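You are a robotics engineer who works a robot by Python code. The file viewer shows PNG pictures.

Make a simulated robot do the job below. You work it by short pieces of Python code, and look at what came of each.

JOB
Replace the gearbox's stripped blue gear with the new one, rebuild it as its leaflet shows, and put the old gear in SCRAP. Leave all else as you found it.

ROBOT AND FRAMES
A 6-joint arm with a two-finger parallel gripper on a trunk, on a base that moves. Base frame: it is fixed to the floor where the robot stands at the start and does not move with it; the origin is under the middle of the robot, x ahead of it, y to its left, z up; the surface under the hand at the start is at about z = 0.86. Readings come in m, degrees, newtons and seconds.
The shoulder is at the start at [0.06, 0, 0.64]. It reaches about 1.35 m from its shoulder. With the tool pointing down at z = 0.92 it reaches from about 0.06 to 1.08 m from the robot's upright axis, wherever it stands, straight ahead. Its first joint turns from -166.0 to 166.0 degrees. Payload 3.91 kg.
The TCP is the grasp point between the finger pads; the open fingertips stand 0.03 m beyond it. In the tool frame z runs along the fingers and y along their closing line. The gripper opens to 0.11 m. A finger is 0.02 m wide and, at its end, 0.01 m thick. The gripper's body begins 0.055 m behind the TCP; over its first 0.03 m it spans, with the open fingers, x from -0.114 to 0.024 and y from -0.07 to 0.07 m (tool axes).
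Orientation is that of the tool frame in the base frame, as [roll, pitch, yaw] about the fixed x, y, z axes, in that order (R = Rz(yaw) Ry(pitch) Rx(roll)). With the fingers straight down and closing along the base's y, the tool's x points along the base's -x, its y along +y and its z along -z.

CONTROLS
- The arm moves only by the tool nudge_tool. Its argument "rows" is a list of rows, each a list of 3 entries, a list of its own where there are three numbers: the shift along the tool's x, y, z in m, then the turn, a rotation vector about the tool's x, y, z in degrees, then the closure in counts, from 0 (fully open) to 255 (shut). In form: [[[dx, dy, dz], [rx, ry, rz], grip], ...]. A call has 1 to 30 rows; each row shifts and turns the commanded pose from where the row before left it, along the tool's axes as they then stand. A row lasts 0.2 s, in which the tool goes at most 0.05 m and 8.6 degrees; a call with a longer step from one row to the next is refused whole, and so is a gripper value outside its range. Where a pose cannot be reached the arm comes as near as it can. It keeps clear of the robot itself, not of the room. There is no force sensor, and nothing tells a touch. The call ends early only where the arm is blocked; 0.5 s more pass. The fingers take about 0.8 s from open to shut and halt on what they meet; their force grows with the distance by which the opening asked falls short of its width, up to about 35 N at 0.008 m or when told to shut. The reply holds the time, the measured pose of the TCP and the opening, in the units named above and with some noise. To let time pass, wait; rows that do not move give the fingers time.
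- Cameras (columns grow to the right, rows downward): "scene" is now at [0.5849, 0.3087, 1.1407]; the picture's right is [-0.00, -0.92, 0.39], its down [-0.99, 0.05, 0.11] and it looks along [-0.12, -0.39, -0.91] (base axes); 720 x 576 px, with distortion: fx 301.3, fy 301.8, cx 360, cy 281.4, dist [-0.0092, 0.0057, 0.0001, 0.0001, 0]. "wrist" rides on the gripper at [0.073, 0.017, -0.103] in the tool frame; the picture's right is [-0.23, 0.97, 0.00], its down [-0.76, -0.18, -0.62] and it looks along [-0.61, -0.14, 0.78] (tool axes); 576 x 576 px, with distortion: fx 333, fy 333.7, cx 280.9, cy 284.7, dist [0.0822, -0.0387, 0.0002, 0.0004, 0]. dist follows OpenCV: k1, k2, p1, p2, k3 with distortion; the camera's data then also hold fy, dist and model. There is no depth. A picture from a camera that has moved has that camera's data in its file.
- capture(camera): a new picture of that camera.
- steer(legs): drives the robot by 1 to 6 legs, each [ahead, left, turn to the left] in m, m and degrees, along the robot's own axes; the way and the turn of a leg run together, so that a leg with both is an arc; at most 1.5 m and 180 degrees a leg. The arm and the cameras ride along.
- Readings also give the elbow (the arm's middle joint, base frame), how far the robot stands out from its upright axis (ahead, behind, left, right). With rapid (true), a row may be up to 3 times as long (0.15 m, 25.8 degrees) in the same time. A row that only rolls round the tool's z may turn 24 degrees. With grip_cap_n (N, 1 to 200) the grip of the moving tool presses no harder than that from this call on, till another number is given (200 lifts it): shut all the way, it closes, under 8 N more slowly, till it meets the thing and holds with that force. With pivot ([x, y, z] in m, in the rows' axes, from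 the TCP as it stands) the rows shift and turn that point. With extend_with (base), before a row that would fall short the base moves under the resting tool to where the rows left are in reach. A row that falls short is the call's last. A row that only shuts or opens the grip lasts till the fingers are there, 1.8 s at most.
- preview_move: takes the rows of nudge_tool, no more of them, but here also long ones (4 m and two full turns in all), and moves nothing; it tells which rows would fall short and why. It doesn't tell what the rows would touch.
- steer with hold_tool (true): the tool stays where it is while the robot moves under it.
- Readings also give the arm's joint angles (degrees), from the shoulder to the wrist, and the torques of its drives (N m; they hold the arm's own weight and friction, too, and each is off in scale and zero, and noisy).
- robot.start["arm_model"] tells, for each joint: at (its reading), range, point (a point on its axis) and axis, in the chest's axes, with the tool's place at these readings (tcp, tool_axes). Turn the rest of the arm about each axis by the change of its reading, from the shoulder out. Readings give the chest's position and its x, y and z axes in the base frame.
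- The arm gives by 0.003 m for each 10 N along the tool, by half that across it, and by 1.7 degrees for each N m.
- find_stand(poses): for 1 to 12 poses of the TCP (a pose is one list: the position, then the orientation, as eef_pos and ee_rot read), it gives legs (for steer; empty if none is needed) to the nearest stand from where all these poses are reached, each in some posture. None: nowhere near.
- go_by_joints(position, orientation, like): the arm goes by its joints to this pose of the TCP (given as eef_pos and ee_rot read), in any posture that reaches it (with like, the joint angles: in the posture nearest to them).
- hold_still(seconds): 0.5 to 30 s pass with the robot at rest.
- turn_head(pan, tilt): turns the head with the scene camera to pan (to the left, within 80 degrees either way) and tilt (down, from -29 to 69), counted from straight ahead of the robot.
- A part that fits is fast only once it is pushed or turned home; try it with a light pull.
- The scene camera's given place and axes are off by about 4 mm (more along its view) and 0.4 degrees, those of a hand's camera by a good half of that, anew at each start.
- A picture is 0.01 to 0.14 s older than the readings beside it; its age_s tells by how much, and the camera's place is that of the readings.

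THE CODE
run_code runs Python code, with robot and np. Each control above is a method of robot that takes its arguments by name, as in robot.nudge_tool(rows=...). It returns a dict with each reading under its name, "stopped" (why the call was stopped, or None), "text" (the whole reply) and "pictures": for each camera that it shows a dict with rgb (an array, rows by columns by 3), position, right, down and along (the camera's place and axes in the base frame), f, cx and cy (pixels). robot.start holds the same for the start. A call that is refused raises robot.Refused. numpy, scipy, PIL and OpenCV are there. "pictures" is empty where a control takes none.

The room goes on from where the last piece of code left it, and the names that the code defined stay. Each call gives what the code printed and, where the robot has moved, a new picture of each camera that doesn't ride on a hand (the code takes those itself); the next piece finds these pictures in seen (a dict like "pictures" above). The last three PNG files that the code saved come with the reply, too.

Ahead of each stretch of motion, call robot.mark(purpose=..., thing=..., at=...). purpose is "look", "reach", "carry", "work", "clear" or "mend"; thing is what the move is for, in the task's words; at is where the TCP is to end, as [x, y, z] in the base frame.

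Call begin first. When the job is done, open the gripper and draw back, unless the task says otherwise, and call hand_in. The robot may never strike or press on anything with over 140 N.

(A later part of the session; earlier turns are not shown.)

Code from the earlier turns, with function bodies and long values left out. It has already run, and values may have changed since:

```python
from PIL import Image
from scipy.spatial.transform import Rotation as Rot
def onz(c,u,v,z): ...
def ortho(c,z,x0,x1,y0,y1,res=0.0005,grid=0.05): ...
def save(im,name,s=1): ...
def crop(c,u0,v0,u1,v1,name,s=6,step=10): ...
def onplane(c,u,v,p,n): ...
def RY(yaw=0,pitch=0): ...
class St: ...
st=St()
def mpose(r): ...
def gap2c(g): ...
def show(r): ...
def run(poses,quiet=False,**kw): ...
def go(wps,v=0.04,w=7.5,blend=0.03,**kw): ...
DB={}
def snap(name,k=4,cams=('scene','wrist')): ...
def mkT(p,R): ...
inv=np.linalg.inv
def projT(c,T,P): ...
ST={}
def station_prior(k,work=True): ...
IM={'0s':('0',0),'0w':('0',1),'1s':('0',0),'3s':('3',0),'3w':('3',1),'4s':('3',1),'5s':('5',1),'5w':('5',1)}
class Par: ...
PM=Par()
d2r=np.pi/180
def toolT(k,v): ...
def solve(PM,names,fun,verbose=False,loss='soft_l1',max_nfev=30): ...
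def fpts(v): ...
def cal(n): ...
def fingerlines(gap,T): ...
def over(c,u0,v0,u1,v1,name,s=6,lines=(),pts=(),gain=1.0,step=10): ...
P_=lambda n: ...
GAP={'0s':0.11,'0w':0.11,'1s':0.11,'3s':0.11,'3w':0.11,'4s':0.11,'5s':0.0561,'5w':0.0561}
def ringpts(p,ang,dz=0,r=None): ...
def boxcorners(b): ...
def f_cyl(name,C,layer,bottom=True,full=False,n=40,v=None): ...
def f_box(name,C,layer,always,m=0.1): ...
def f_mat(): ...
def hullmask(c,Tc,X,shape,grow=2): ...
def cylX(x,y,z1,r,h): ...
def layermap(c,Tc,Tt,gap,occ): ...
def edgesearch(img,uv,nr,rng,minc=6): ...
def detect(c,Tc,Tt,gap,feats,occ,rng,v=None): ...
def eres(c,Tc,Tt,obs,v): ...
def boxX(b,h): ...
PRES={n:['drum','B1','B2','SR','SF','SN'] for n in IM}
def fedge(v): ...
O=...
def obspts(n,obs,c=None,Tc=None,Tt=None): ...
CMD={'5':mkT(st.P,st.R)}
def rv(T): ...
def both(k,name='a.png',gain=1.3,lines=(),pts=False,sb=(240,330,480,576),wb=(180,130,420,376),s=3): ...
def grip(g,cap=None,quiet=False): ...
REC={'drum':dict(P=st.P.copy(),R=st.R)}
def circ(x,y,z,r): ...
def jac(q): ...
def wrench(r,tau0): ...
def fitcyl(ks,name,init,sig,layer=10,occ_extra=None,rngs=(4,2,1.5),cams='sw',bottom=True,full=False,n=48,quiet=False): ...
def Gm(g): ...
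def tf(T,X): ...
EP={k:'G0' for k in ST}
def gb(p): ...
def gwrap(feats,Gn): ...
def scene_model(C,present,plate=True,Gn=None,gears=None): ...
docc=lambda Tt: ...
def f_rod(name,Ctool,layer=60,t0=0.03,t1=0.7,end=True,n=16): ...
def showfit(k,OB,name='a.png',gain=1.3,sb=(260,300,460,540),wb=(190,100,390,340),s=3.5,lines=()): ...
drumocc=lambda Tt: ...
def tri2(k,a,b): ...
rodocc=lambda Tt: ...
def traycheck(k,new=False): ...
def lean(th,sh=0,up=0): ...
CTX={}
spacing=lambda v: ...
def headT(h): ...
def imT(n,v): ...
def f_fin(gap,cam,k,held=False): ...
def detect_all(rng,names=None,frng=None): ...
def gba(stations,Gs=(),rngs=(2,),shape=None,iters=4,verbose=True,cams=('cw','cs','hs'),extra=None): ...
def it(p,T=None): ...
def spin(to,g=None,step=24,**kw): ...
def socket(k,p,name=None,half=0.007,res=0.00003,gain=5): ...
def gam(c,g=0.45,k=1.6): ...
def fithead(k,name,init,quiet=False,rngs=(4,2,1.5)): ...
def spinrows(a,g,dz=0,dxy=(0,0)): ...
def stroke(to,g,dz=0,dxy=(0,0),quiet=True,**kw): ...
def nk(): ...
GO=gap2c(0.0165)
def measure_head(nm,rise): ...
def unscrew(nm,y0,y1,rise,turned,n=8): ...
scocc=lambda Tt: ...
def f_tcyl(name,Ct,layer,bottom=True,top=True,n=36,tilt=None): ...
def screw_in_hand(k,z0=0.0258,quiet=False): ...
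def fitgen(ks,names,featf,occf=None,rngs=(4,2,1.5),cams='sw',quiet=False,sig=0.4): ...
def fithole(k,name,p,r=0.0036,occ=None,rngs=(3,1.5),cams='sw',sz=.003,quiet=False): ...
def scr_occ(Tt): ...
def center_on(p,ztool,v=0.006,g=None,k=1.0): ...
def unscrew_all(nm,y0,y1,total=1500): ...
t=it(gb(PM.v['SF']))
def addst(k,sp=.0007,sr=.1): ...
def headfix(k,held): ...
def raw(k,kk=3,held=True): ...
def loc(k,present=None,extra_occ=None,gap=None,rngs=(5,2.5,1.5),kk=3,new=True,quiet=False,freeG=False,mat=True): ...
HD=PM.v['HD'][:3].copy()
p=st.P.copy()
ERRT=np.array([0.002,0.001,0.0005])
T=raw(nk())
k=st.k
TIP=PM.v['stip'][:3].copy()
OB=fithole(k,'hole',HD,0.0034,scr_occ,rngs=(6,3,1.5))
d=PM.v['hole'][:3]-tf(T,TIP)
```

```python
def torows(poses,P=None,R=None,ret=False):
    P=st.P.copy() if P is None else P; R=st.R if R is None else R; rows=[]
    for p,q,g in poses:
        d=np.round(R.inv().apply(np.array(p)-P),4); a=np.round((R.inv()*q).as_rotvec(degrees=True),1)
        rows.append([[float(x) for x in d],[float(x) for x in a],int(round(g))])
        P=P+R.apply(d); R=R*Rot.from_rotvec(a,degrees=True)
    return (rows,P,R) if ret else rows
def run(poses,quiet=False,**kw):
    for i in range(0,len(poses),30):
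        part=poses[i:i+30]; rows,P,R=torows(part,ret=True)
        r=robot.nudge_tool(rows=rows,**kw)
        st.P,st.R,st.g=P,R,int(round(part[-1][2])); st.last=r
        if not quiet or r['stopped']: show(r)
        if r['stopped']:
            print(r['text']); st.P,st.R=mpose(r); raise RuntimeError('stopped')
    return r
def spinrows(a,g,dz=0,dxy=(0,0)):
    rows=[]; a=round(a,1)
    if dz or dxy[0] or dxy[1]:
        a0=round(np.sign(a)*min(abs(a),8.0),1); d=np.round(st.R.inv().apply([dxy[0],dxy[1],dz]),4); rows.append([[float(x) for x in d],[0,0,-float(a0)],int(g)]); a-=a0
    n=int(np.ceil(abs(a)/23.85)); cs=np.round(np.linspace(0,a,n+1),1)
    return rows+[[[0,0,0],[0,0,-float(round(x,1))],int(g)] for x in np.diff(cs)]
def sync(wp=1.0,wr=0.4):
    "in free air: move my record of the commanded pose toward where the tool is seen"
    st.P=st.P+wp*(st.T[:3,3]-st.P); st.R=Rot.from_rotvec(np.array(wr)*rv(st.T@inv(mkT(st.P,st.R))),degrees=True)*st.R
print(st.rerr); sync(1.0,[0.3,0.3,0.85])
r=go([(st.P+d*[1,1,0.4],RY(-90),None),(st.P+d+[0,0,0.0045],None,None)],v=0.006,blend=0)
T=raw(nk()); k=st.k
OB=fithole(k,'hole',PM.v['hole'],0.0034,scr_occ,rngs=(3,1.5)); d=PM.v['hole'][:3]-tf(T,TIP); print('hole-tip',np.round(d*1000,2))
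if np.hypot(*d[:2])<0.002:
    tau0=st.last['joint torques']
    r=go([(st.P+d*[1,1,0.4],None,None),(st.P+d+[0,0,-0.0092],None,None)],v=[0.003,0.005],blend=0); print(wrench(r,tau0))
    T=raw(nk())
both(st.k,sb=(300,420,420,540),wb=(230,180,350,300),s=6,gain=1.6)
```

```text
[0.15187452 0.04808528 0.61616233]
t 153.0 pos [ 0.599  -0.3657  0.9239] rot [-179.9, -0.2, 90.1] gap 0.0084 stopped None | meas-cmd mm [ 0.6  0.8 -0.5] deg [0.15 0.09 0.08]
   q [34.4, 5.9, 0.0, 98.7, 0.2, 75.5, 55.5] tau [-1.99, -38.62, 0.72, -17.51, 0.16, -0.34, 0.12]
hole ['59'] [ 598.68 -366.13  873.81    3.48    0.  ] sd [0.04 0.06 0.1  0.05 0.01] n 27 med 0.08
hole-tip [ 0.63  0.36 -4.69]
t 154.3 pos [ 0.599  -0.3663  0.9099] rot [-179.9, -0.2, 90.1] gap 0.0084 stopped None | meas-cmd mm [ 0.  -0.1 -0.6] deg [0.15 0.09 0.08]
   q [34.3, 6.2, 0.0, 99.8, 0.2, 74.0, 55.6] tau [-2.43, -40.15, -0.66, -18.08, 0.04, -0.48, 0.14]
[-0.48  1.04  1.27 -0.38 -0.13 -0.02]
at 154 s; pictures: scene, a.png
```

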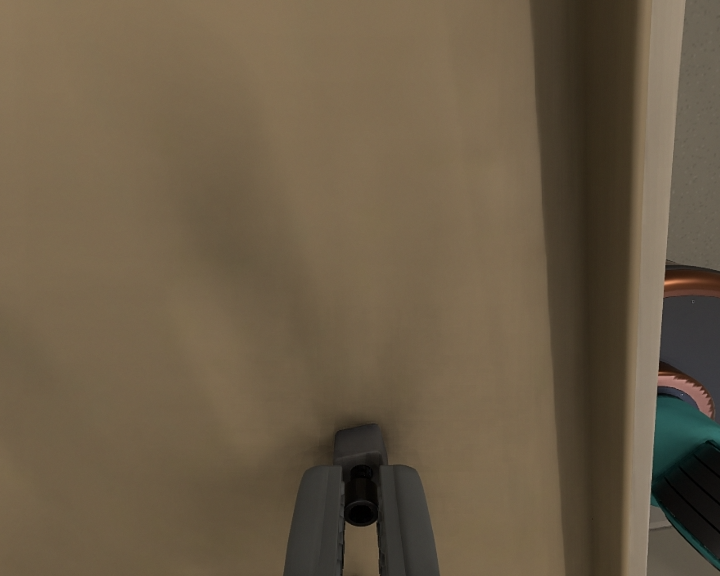

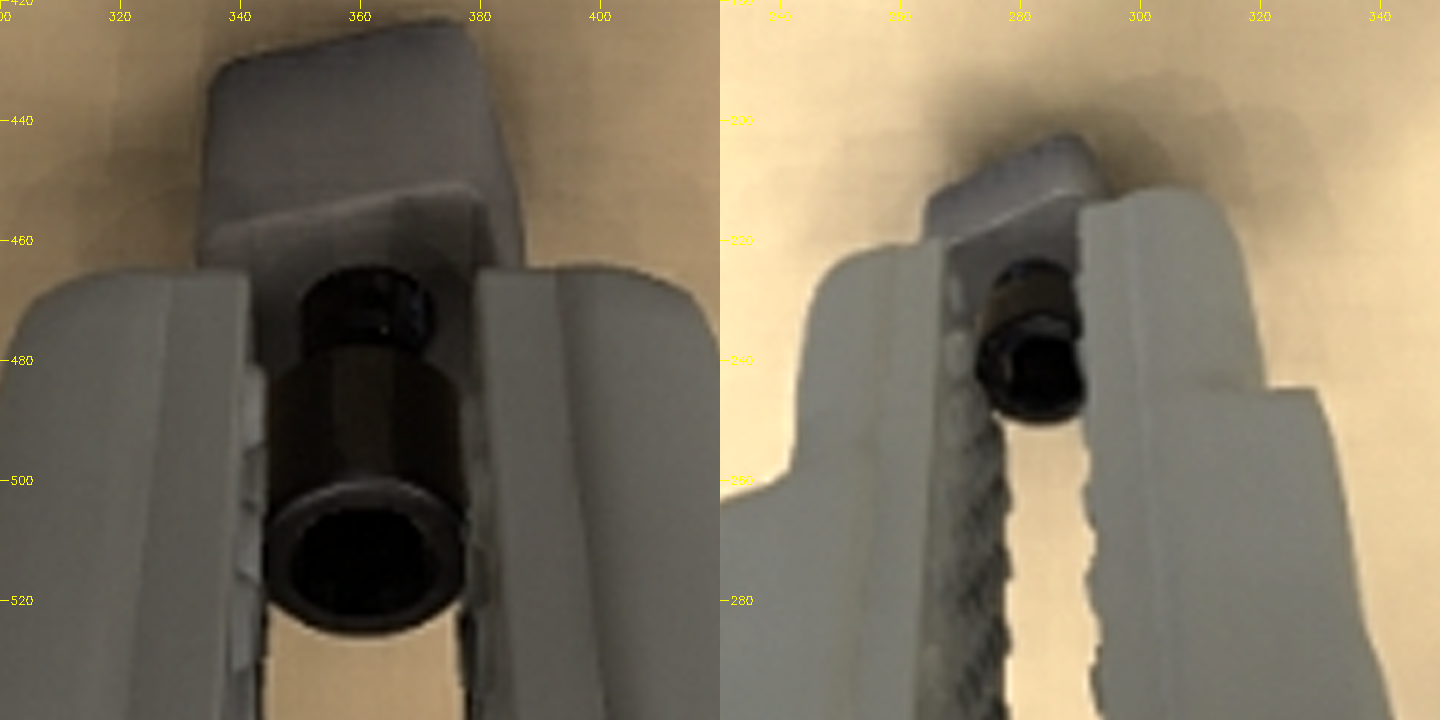

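```python
REC['HD']=dict(P=st.P.copy(),R=st.R)
robot.mark(purpose='clear',thing='far left screw',at=[0.595,-0.33,1.04])
r=grip(GO,quiet=True); p=st.P.copy()
r=go([(p+[0,0,0.04],None,None),([0.595,-0.33,1.04],None,None)],v=[0.02,0.04],blend=0.02)
T=raw(nk(),held=False); KT=st.k
Image.fromarray(np.hstack([DB[KT+'s']['rgb'],DB[KT+'w']['rgb']])).save('a.png')
c=cal('1s'); A=onz(c,472.5,456,0.8595); B=onz(c,465.5,285,0.8605); C=onz(c,245,279,0.8605); e=(C-B)/np.linalg.norm(C-B)
print(A,B,e,[np.round(onplane(c,*uv,A,e),4) for uv in [(200,545),(198,537),(300,518),(400,478)]])
L=[np.linspace(A,onplane(c,200,545,A,e),20)]
Image.fromarray(np.hstack([over(cal('20s'),500,380,720,576,None,3,L),over(cal('3w'),400,0,576,196,None,3,L)])).save('b.png')
```

```text
t 156.6 pos [ 0.5948 -0.3297  1.0387] rot [-179.9, -0.2, 90.1] gap 0.0165 stopped None | meas-cmd mm [-0.2  0.3 -1.3] deg [0.15 0.09 0.08]
   q [31.8, 2.9, 0.0, 90.2, 0.1, 87.0, 58.1] tau [-1.36, -35.88, -0.51, -18.33, 0.21, -0.25, 0.06]
[0.30082599 0.48880731 0.8595    ] [0.49297894 0.51364397 0.8605    ] [-0.14571568  0.98932651  0.        ] [array([0.4482, 0.5105, 1.1226]), array([0.4518, 0.511 , 1.1227]), array([0.4212, 0.5065, 1.0799]), array([0.3782, 0.5002, 0.9952])]
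at 157 s; pictures: scene, a.png, b.png
```

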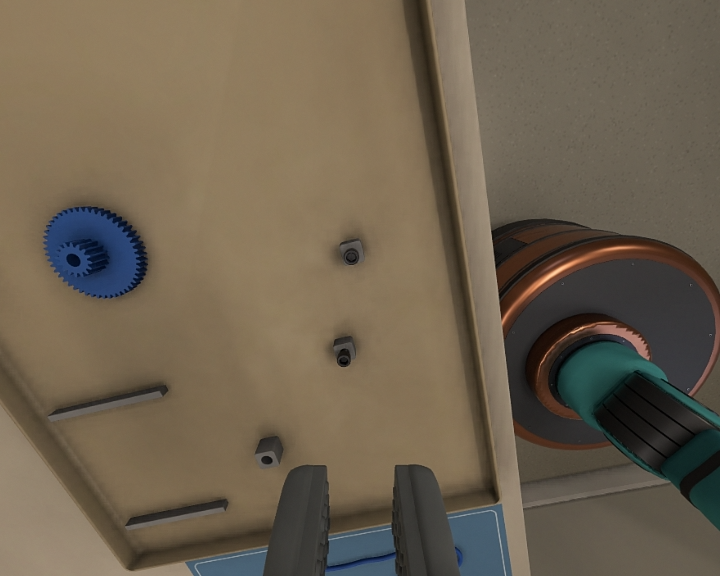

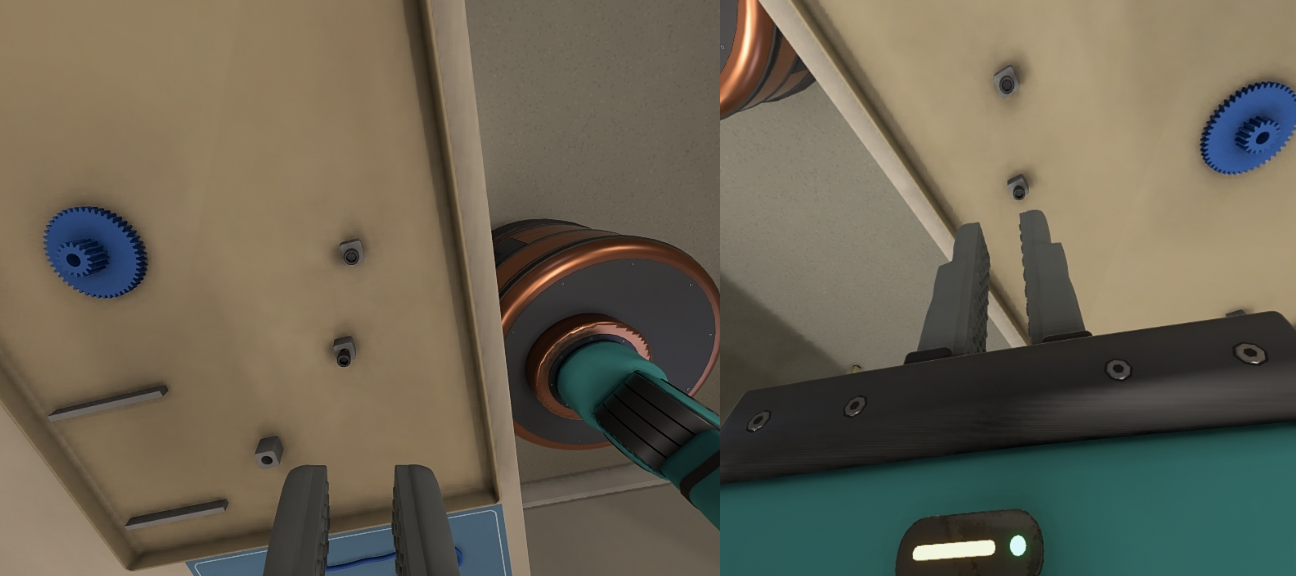

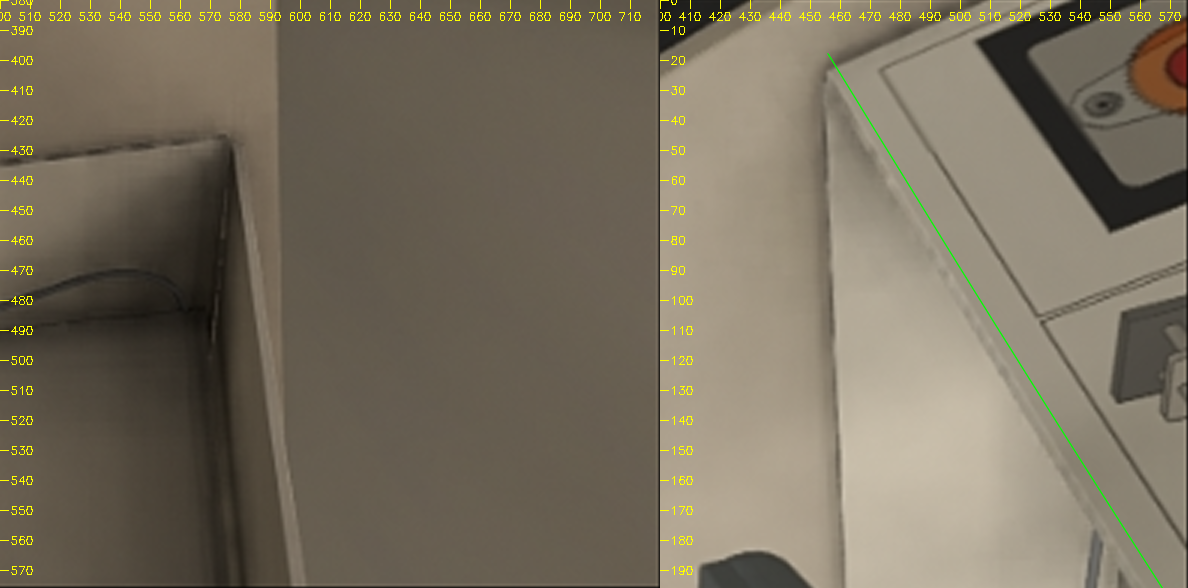

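```python
crop(np.clip(DB[KT+'w']['rgb']*1.3,0,255).astype(np.uint8),470,280,576,340,'b.png',8)
print('far holder',onz(cal(KT+'w'),514,311,0.863),onz(cal(KT+'w'),517,317,0.874))
pg,res=tri2(KT,(73.5,260.5),(542.5,138.5)); print('new gear hub top',pg,res); REC['newgear']=pg
s_=gb(PM.v['SN']); print(s_)
robot.mark(purpose='reach',thing='near left screw',at=[s_[0],s_[1],1.0045])
r=go([([0.58,-0.1,1.05],RY(-55),None),([0.53,0.25,1.05],RY(0),None),([s_[0],s_[1]-0.01,1.04],RY(5),None),([s_[0],s_[1],1.016],None,None)],v=[0.045,0.045,0.04,0.01],blend=[0.05,0.05,0.012]); st.yaw=5
print(r['stands out'])
st.present=['SN']
T=loc(nk(),freeG=True,rngs=(8,4,2,1.5)); print('screw in tool',it(gb(PM.v['SN'])))
both(st.k,pts=True,sb=(260,370,460,576),wb=(190,150,390,356),s=3.5,gain=1.4)
```

```text
far holder [ 0.80158577 -0.56175954  0.863     ] [ 0.7985881  -0.55950553  0.874     ]
new gear hub top [ 0.7718407  -0.36459685  0.88665755] [0.0004, 0.0004]
[0.51546925 0.4349546  0.97866805]
t 161.9 pos [0.5164 0.4351 1.0151] rot [180.0, 0.1, -175.2] gap 0.0165 stopped None | meas-cmd mm [ 0.9  0.1 -0.9] deg [-0.04 -0.11 -0.22]
   q [-43.7, 3.1, 0.0, 92.4, -0.1, 84.3, 38.9] tau [-1.03, -36.65, 0.18, -17.66, 0.15, -0.4, 0.06]
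[0.636, 0.305, 0.497, 0.305]
62 tool [ 516.7   434.63 1016.24] true-cmd [ 1.25 -0.33  0.23] [-0.14  0.12 -0.24] n 307 med 0.18 bad 0.01 hd [-0.04 -0.39] fg [-0.14 -0.11] G [ -3.83  -1.73 -30.85]
screw in tool [ 1.06  0.31 37.58]
at 162 s; pictures: scene, b.png, a.png
```

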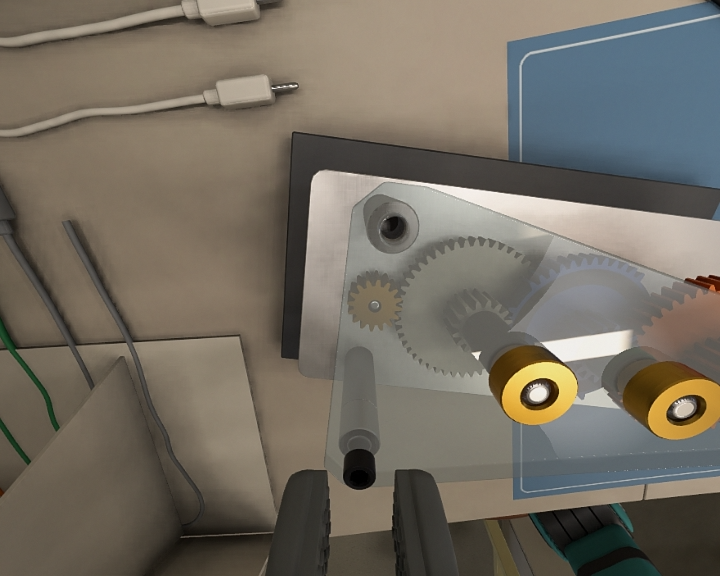

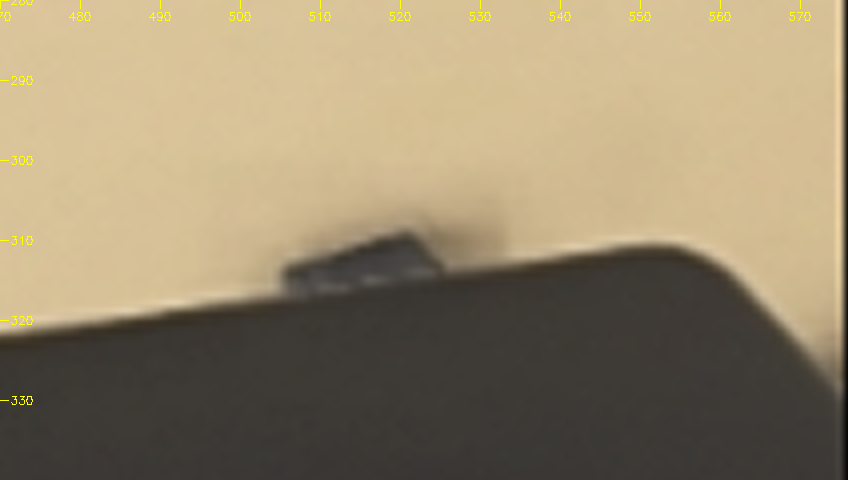

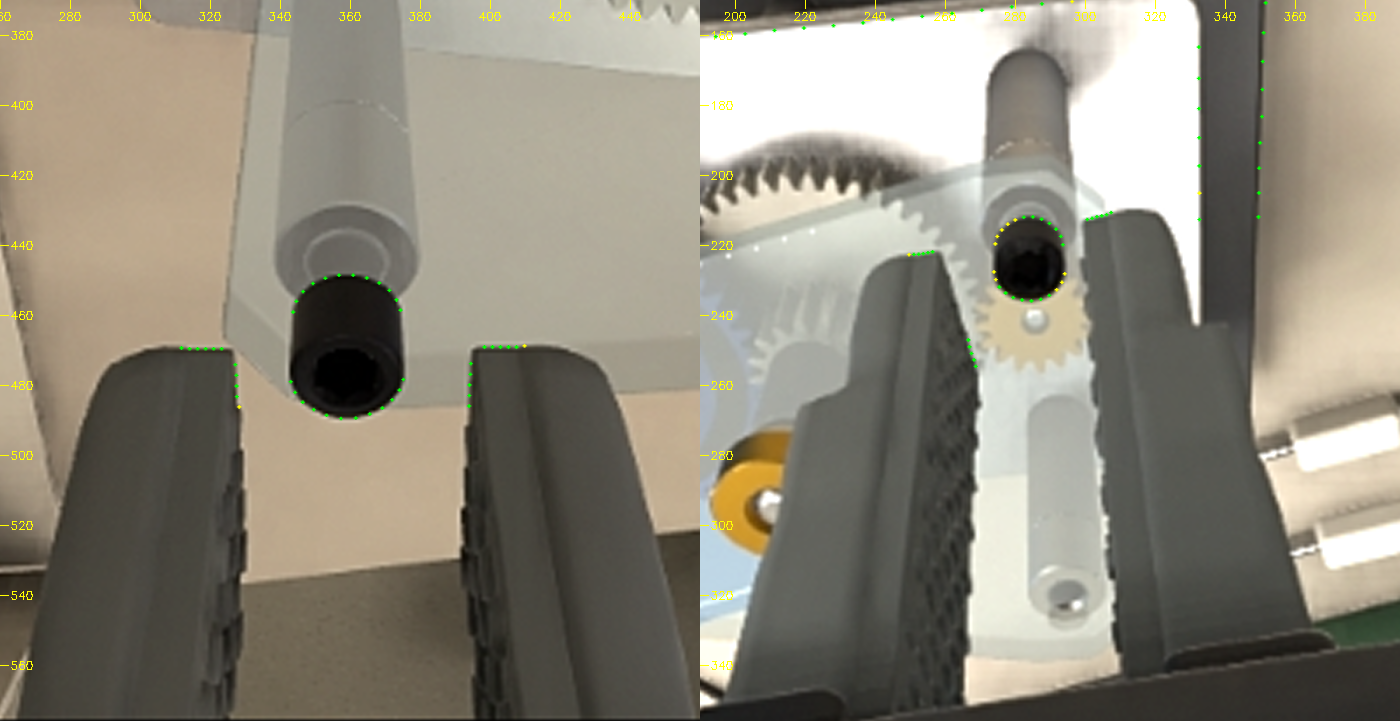

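```python
sync(1.0,0.4)
d=gb(PM.v['SN'])-tf(st.T,[0,0,0.0259])
r=go([(st.P+d*[1,1,0.4],RY(-3),None),(st.P+d,RY(-5),None)],v=0.006,blend=0); st.yaw=-5; print(r['stands out'])
T=loc(nk(),kk=8); t=it(gb(PM.v['SN'])); print('screw in tool',t); REC['SN0']=st.k
if abs(t[2]-25.8)>0.5 or np.hypot(*t[:2])>1.2:
    center_on(gb(PM.v['SN']),0.0259,k=0.7); T=loc(nk()); t=it(gb(PM.v['SN'])); print('screw in tool',t)
st.present=[]
if np.hypot(*t[:2])<1.3 and abs(t[2]-25.8)<0.8:
    robot.mark(purpose='work',thing='near left screw',at=list(st.P+[0,0,0.004]))
    r=stroke(95,255,dz=0.0003,quiet=False); print(r['stands out'])
    T=loc(nk(),freeG=True,extra_occ=scocc)
save(DB[st.k+'s']['rgb'],'a.png',1.5)
```

```text
t 163.0 pos [0.5157 0.4352 1.005 ] rot [-179.7, -0.1, 175.1] gap 0.0165 stopped None | meas-cmd mm [0.1 0.3 0.5] deg [-0.28  0.16  0.07]
   q [-43.7, 3.1, 0.0, 93.5, -0.1, 83.4, 48.5] tau [-2.01, -37.33, -0.16, -17.77, 0.01, -0.43, -0.01]
[0.635, 0.305, 0.497, 0.305]
63 tool [ 515.54  434.09 1004.96] true-cmd [-0.04 -0.78  0.42] [-0.17  0.26  0.2 ] n 277 med 0.15 bad 0.0 hd [-0.11 -0.35] fg [-0.04 -0.08] 
screw in tool [-2.000e-02  7.900e-01  2.629e+01]
t 165.0 pos [0.5157 0.4357 1.0051] rot [-179.8, 0.1, -84.7] gap 0.0083 stopped None | meas-cmd mm [0.1 0.8 0.3] deg [ 0.08 -0.19  0.27]
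   q [-43.7, 2.9, 0.0, 93.7, 0.0, 82.9, -51.5] tau [-0.51, -37.88, -0.02, -17.07, -0.13, 0.32, -0.01]
[0.577, 0.305, 0.554, 0.305]
64 tool [ 515.48  434.94 1005.24] true-cmd [-0.1   0.08  0.39] [-0.25 -0.05  0.38] n 178 med 0.15 bad 0.01 hd [ 0.28 -0.38] fg [-0.34 -0.81] G [ -4.1   -2.03 -28.92]
at 165 s; pictures: scene, a.png
```

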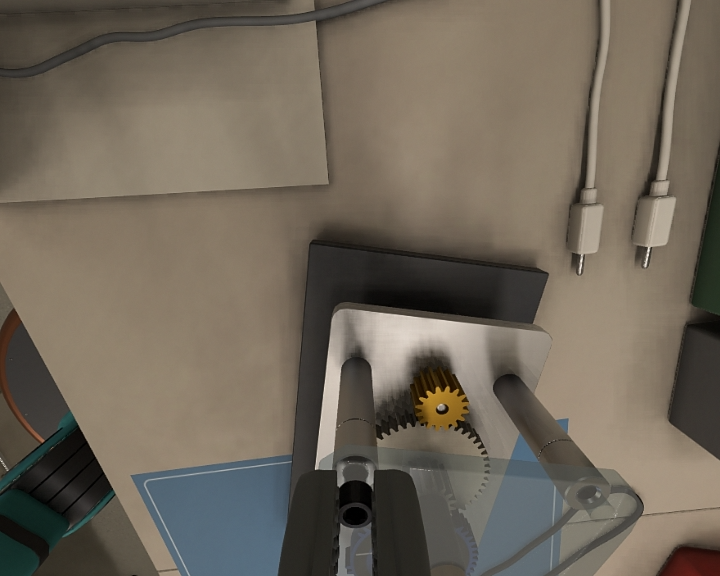

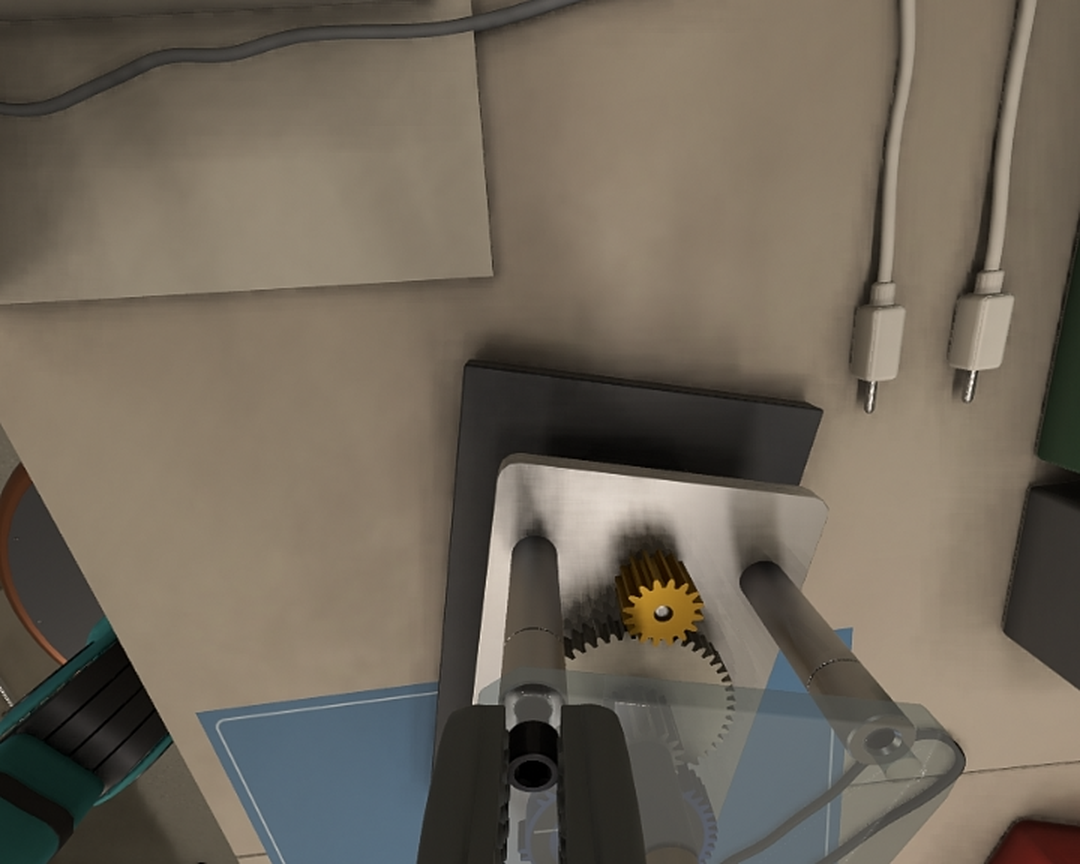

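```python
turned=100; rise=0.00027; total=1500; ok=True
while turned<total:
    stroke(-5,GO)
    if turned%300==100 or turned>=1300:
        d,t=measure_head('SN',rise); t2=t[2]; print('turned',turned,'rise',np.round(d*1000,2),'in tool',t,'err',np.round(st.err*1000,1))
        if abs(d[2]-rise)>0.0004: print('unexpected rise'); ok=False; break
        rise=d[2]; dz=float(np.clip(0.0003+(0.0256-t2/1000)*0.6,0.0,0.001))
    else: dz=0.0003
    r=stroke(95,255,dz=round(dz,4)); turned+=100; rise+=0.00027
tau0=st.last['joint torques']
if ok:
    r=go([(st.P+[0,0,0.003],None,None)],v=0.002); print(wrench(r,tau0))
    T=loc(nk(),extra_occ=scocc,freeG=True)
both(st.k,sb=(290,400,430,556),wb=(220,180,360,336),s=5,gain=1.6)
```

```text
turned 100 rise [ 0.26 -0.08  0.38] in tool [ 0.04  0.86 25.83] err [-0.4 -1.4  0. ]
turned 400 rise [ 0.3  -0.01  1.15] in tool [ 0.35  0.37 25.61] err [-0.7 -1.2 -0.2]
turned 700 rise [ 0.31 -0.04  2.06] in tool [ 0.39  0.15 26.33] err [-0.8 -1.1  0.5]
turned 1000 rise [ 0.22 -0.02  2.82] in tool [ 6.700e-01 -1.000e-02  2.583e+01] err [-0.8 -1.2  0.2]
turned 1300 rise [ 0.23 -0.04  3.66] in tool [ 0.78 -0.58 25.99] err [-0.5 -0.6  0.4]
turned 1400 rise [ 0.18 -0.03  3.95] in tool [ 1.2   0.07 25.68] err [-0.3 -1.2  0.3]
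t 221.9 pos [0.5148 0.4337 1.0105] rot [-179.9, 0.3, -84.8] gap 0.0086 stopped None | meas-cmd mm [-0.8 -1.2 -0.8] deg [ 0.27 -0.07  0.17]
   q [-43.7, 2.8, 0.0, 93.2, 0.2, 83.6, -51.5] tau [-0.3, -36.84, -0.05, -18.58, -0.23, 0.03, 0.0]
[-3.38  3.15  1.03 -0.14 -0.18  0.08]
71 tool [ 513.41  434.21 1011.1 ] true-cmd [-2.18 -0.66 -0.25] [ 0.36 -0.01 -0.48] n 174 med 0.16 bad 0.05 hd [ 0.29 -0.4 ] fg [0.43 0.09] G [ -6.52  -1.77 -34.16]
at 222 s; pictures: scene, a.png
```

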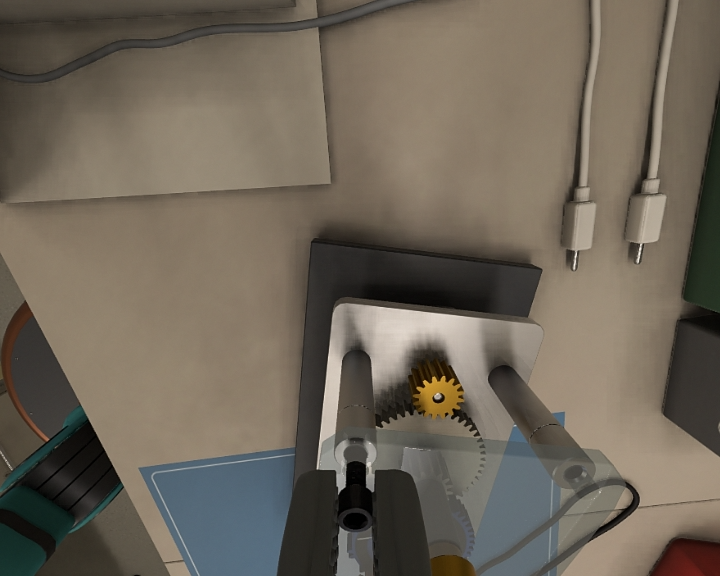

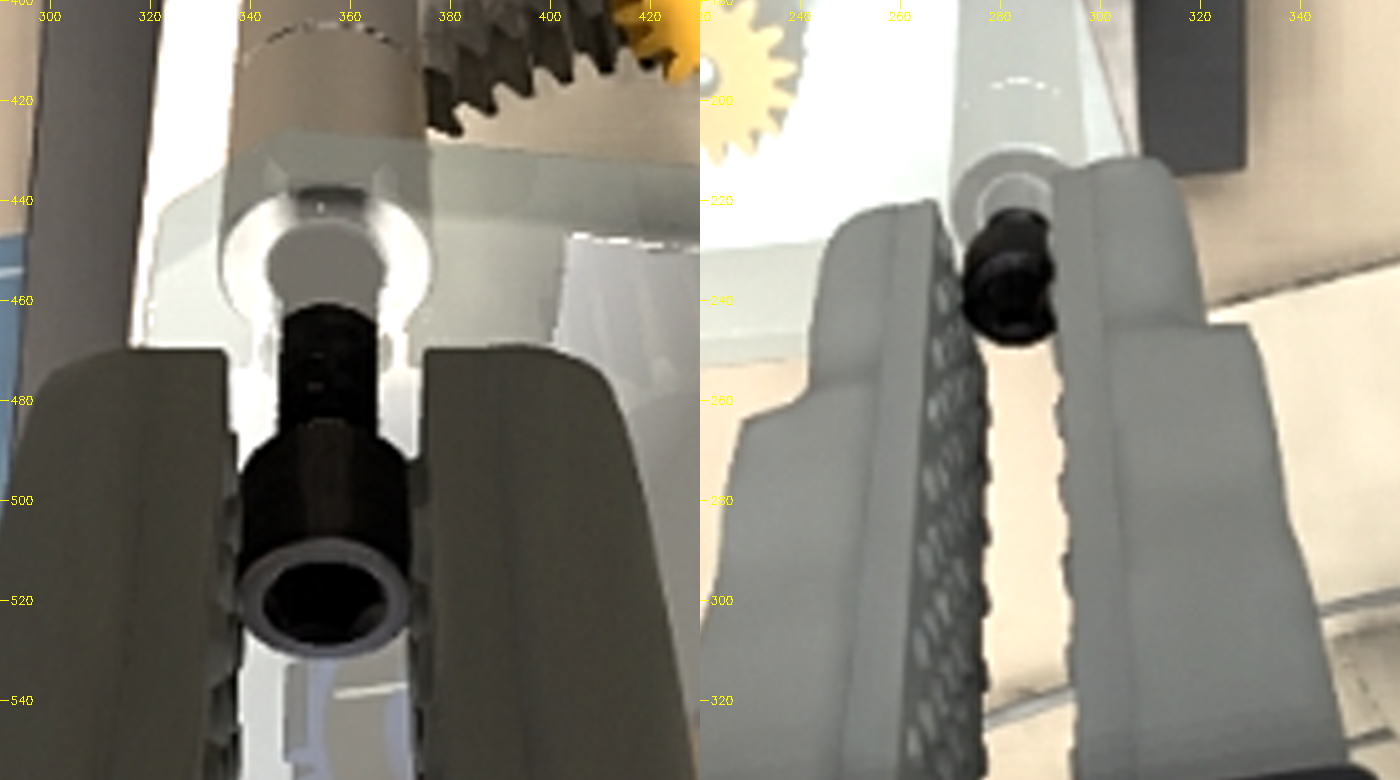

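```python
sync(0.5,0.2)
HB=np.array([0.6695,-0.1962,0.8778])
robot.mark(purpose='carry',thing='near left screw',at=[HB[0],HB[1],0.91])
p=st.P.copy()
r=go([(p+[0,0,0.012],None,None),(p+[0,0,0.032],None,None),([0.545,0.34,1.05],RY(75),None),([0.655,-0.17,1.04],RY(-88),None),([HB[0],HB[1],0.99],RY(-90),None),([HB[0],HB[1],0.942],None,None)],v=[0.005,0.02,0.04,0.045,0.03,0.014],w=8.3,blend=[0,0.012,0.04,0.03,0.012]); st.yaw=-90
T=raw(nk()); k=st.k; screw_in_hand(k,0.0255); TIP=PM.v['stip'][:3].copy()
OB=fithole(k,'hole',HB,0.0046,scr_occ,rngs=(8,4,1.5)); d=PM.v['hole'][:3]-tf(T,TIP); print('hole-tip',np.round(d*1000,2))
showfit(k,OB,sb=(300,380,420,510),wb=(230,160,350,290),s=6,gain=1.6)
```

```text
t 229.1 pos [ 0.672  -0.1951  0.9621] rot [-179.9, -0.1, 90.1] gap 0.0086 stopped None | meas-cmd mm [2.5 1.1 0. ] deg [0.09 0.1  0.07]
   q [17.8, 4.5, 0.0, 96.3, 0.1, 79.1, 72.0] tau [-1.83, -38.8, 0.48, -17.88, 0.07, -0.33, 0.08]
t 229.8 pos [ 0.6723 -0.1955  0.9418] rot [-179.9, -0.2, 90.1] gap 0.0086 stopped None | meas-cmd mm [ 2.8  0.7 -0.2] deg [0.19 0.11 0.07]
   q [17.8, 4.7, 0.0, 98.1, 0.1, 77.1, 72.0] tau [-1.5, -39.34, 0.54, -17.81, -0.1, -0.3, 0.06]
head [ 1.21 -0.03 25.73] tip [ 0.5  -0.05 46.25  2.91]
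hole ['72'] [ 670.28 -194.94  878.35    4.61    0.  ] sd [0.03 0.05 0.06 0.03 0.01] n 55 med 0.05
hole-tip [ -1.49  -0.23 -17.93]
at 230 s; pictures: scene, a.png
```

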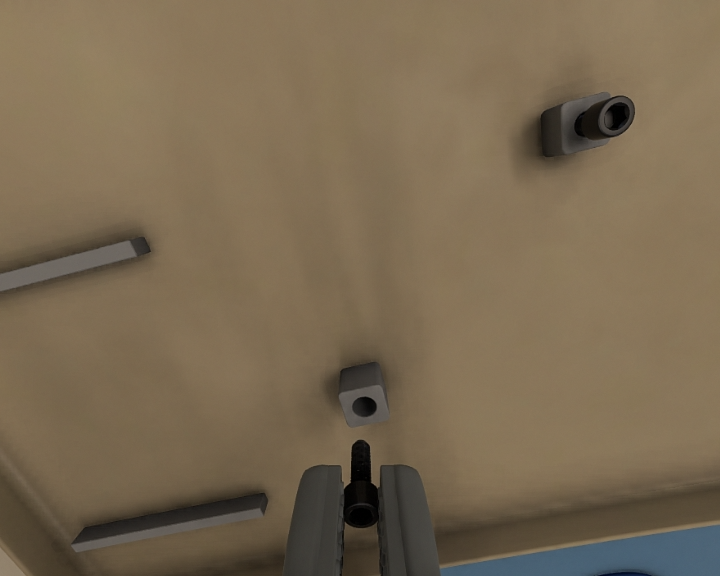

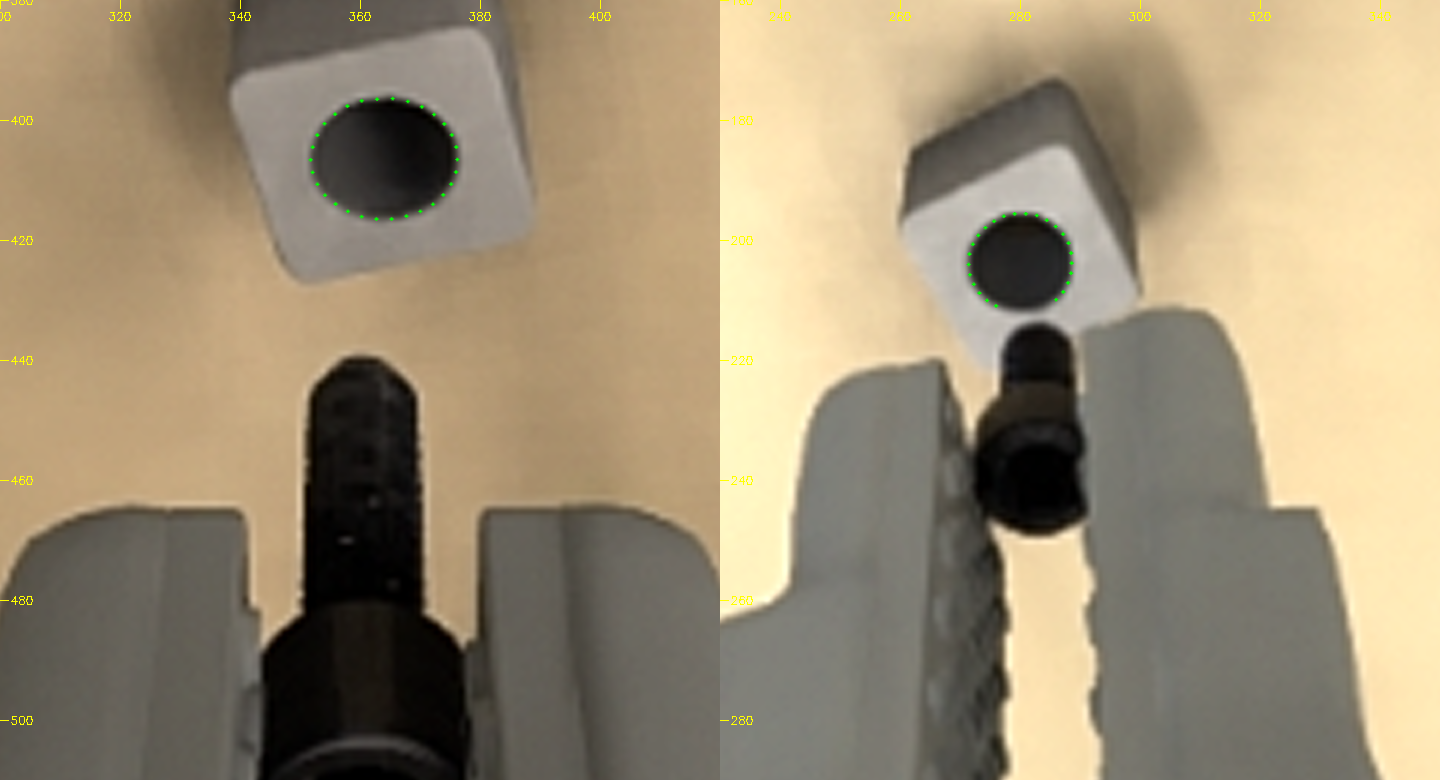

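```python
sync(1.0,0.4); tau0=st.last['joint torques']
d=d+[0,-0.0003,0]
r=go([(st.P+d*[1,1,0.6],RY(-90),None),(st.P+d+[0,0,-0.0137],None,None)],v=[0.008,0.005],blend=0); print(wrench(r,tau0))
REC['HB']=dict(P=st.P.copy(),R=st.R)
robot.mark(purpose='clear',thing='near left screw',at=list(st.P+[0,0,0.1]))
r=grip(gap2c(0.019),quiet=True)
T=raw(nk(),held=False); both(st.k,'b.png',sb=(300,420,420,540),wb=(230,180,350,300),s=6,gain=1.6)
b3=gb(PM.v['B3']); p=st.P.copy()
robot.mark(purpose='reach',thing='bush of the output shaft',at=[b3[0],b3[1],1.005])
r=go([(p+[0,0,0.02],None,None),(p+[0,0,0.10],None,None),([0.56,0.25,1.05],None,gap2c(0.029)),([b3[0],b3[1],1.04],None,None),([b3[0],b3[1],1.025],None,None)],v=[0.012,0.04,0.045,0.03,0.012],blend=[0,0.03,0.03,0.008])
T=loc(nk(),freeG=True,rngs=(8,4,2,1.5))
T=loc(st.k,new=False,freeG=True)
both(st.k,pts=True,sb=(200,180,540,576),wb=(120,0,460,396),s=2.2,gain=1.2)
```

```text
t 231.6 pos [ 0.6691 -0.1966  0.9101] rot [-180.0, -0.1, 90.1] gap 0.0086 stopped None | meas-cmd mm [-1.3 -0.7 -0.8] deg [ 0.12 -0.01  0.11]
   q [17.9, 5.1, 0.0, 101.0, 0.1, 73.8, 71.8] tau [-0.71, -39.26, 0.45, -18.21, 0.19, -0.34, 0.05]
[ 0.41 -1.19  0.43  0.5  -0.05  0.01]
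t 237.0 pos [0.5441 0.3107 1.0234] rot [179.9, 0.2, 90.0] gap 0.0286 stopped None | meas-cmd mm [ 0.2 -0.4 -1.6] deg [-0.18 -0.11  0.01]
   q [-32.9, -2.3, 0.0, 97.4, -0.3, 84.7, 122.9] tau [-0.93, -29.53, 0.5, -17.53, 0.16, -0.23, 0.06]
74 tool [ 543.46  310.52 1024.02] true-cmd [-0.41 -0.59 -1.03] [-0.17 -0.18  0.01] n 358 med 0.09 bad 0.0 hd [-0.04  0.04] fg [-0.03  0.09] G [ -3.9   -1.85 -26.57]
74 tool [ 543.62  310.54 1024.01] true-cmd [-0.25 -0.58 -1.03] [-0.17 -0.15  0.01] n 359 med 0.08 bad 0.01 hd [-0.04  0.04] fg [-0.03  0.09] G [ -3.81  -1.85 -26.42]
at 237 s; pictures: scene, b.png, a.png
```

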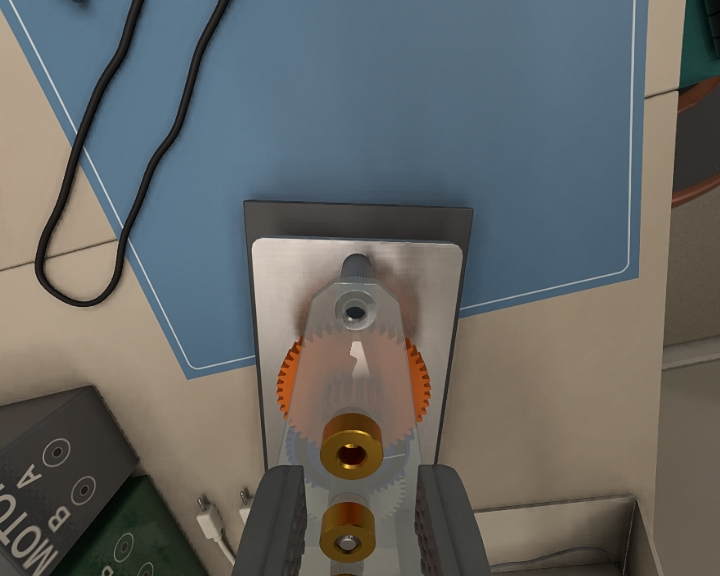

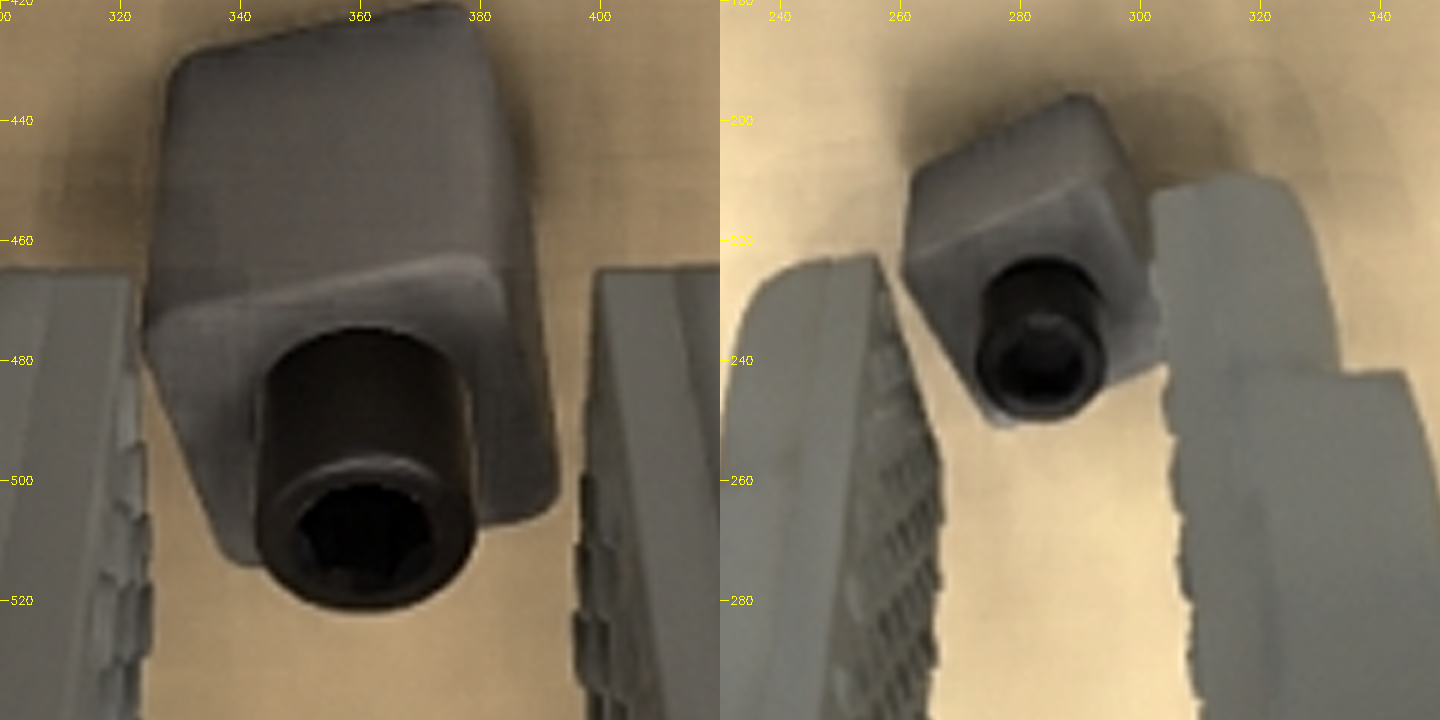

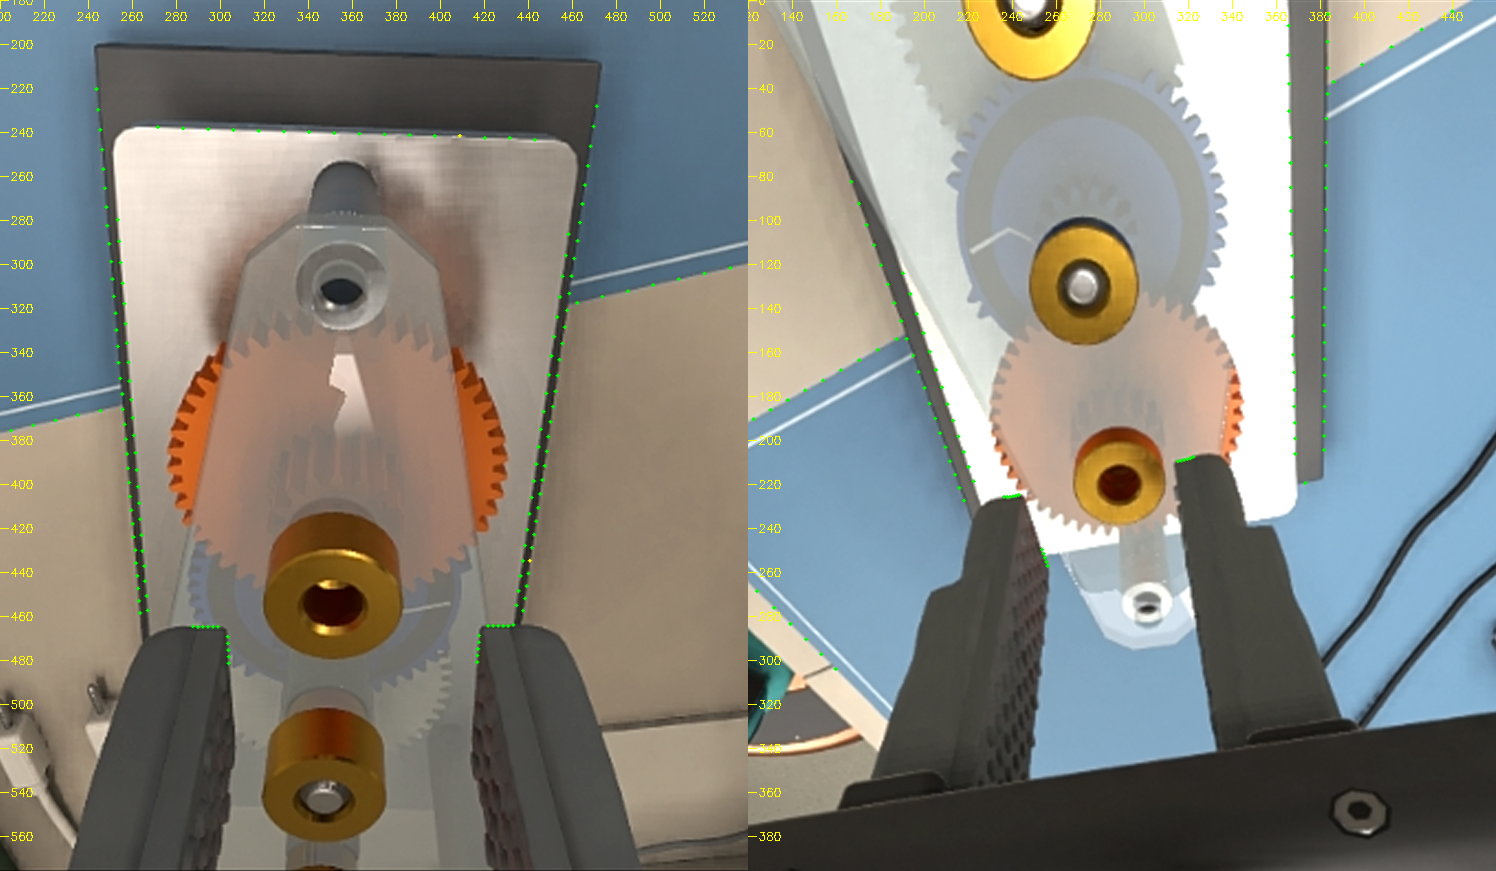

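```python
def fitbush(k,name,p,quiet=False,rngs=(5,2.5,1.5),occ=None):
    return fitcyl([k],name,[*p[:3],0.0099,0.0075],[.002,.002,.001,.00005,.0001],rngs=rngs,quiet=quiet,occ_extra=occ)
k=st.k; fitbush(k,'b',gb(PM.v['B3'])); b=PM.v['b'][:3].copy(); print('nominal',gb(PM.v['drum']))
sync(1.0,0.4)
d=b-tf(st.T,[0,0,0.0243])
r=go([(st.P+d*[1,1,0.4],RY(-90),None),(st.P+d,None,None)],v=0.008,blend=0)
T=loc(nk()); OB=fitbush(st.k,'b',b); print('in tool',it(PM.v['b']))
showfit(st.k,OB,sb=(280,420,440,576),wb=(210,170,370,326),s=4.4)
im=ortho(cal('0s'),0.86,0.36,0.80,-0.14,0.26,res=0.0005); save(im,'b.png')
```

```text
b ['74'] [546.5  311.14 980.92   9.89   7.35] sd [0.02 0.03 0.04 0.02 0.07] n 96 med 0.13
nominal [0.54666308 0.31125722 0.99809092]
t 238.1 pos [0.5475 0.3127 1.0058] rot [179.9, 0.2, 90.0] gap 0.0286 stopped None | meas-cmd mm [1.1 1.5 0.6] deg [-0.21 -0.06  0.01]
   q [-32.8, -1.9, 0.0, 99.0, -0.3, 82.8, 122.8] tau [-1.48, -30.51, -0.2, -18.51, 0.08, -0.25, 0.07]
75 tool [ 546.78  311.53 1005.54] true-cmd [0.35 0.31 0.33] [-0.21 -0.09  0.01] n 292 med 0.11 bad 0.0 hd [-0.05  0.05] fg [-0.02  0.09] 
b ['75'] [546.44 311.19 980.93   9.89   7.4 ] sd [0.02 0.03 0.03 0.02 0.06] n 96 med 0.13
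in tool [-0.26 -0.4  24.6 ]
at 238 s; pictures: scene, a.png, b.png
```

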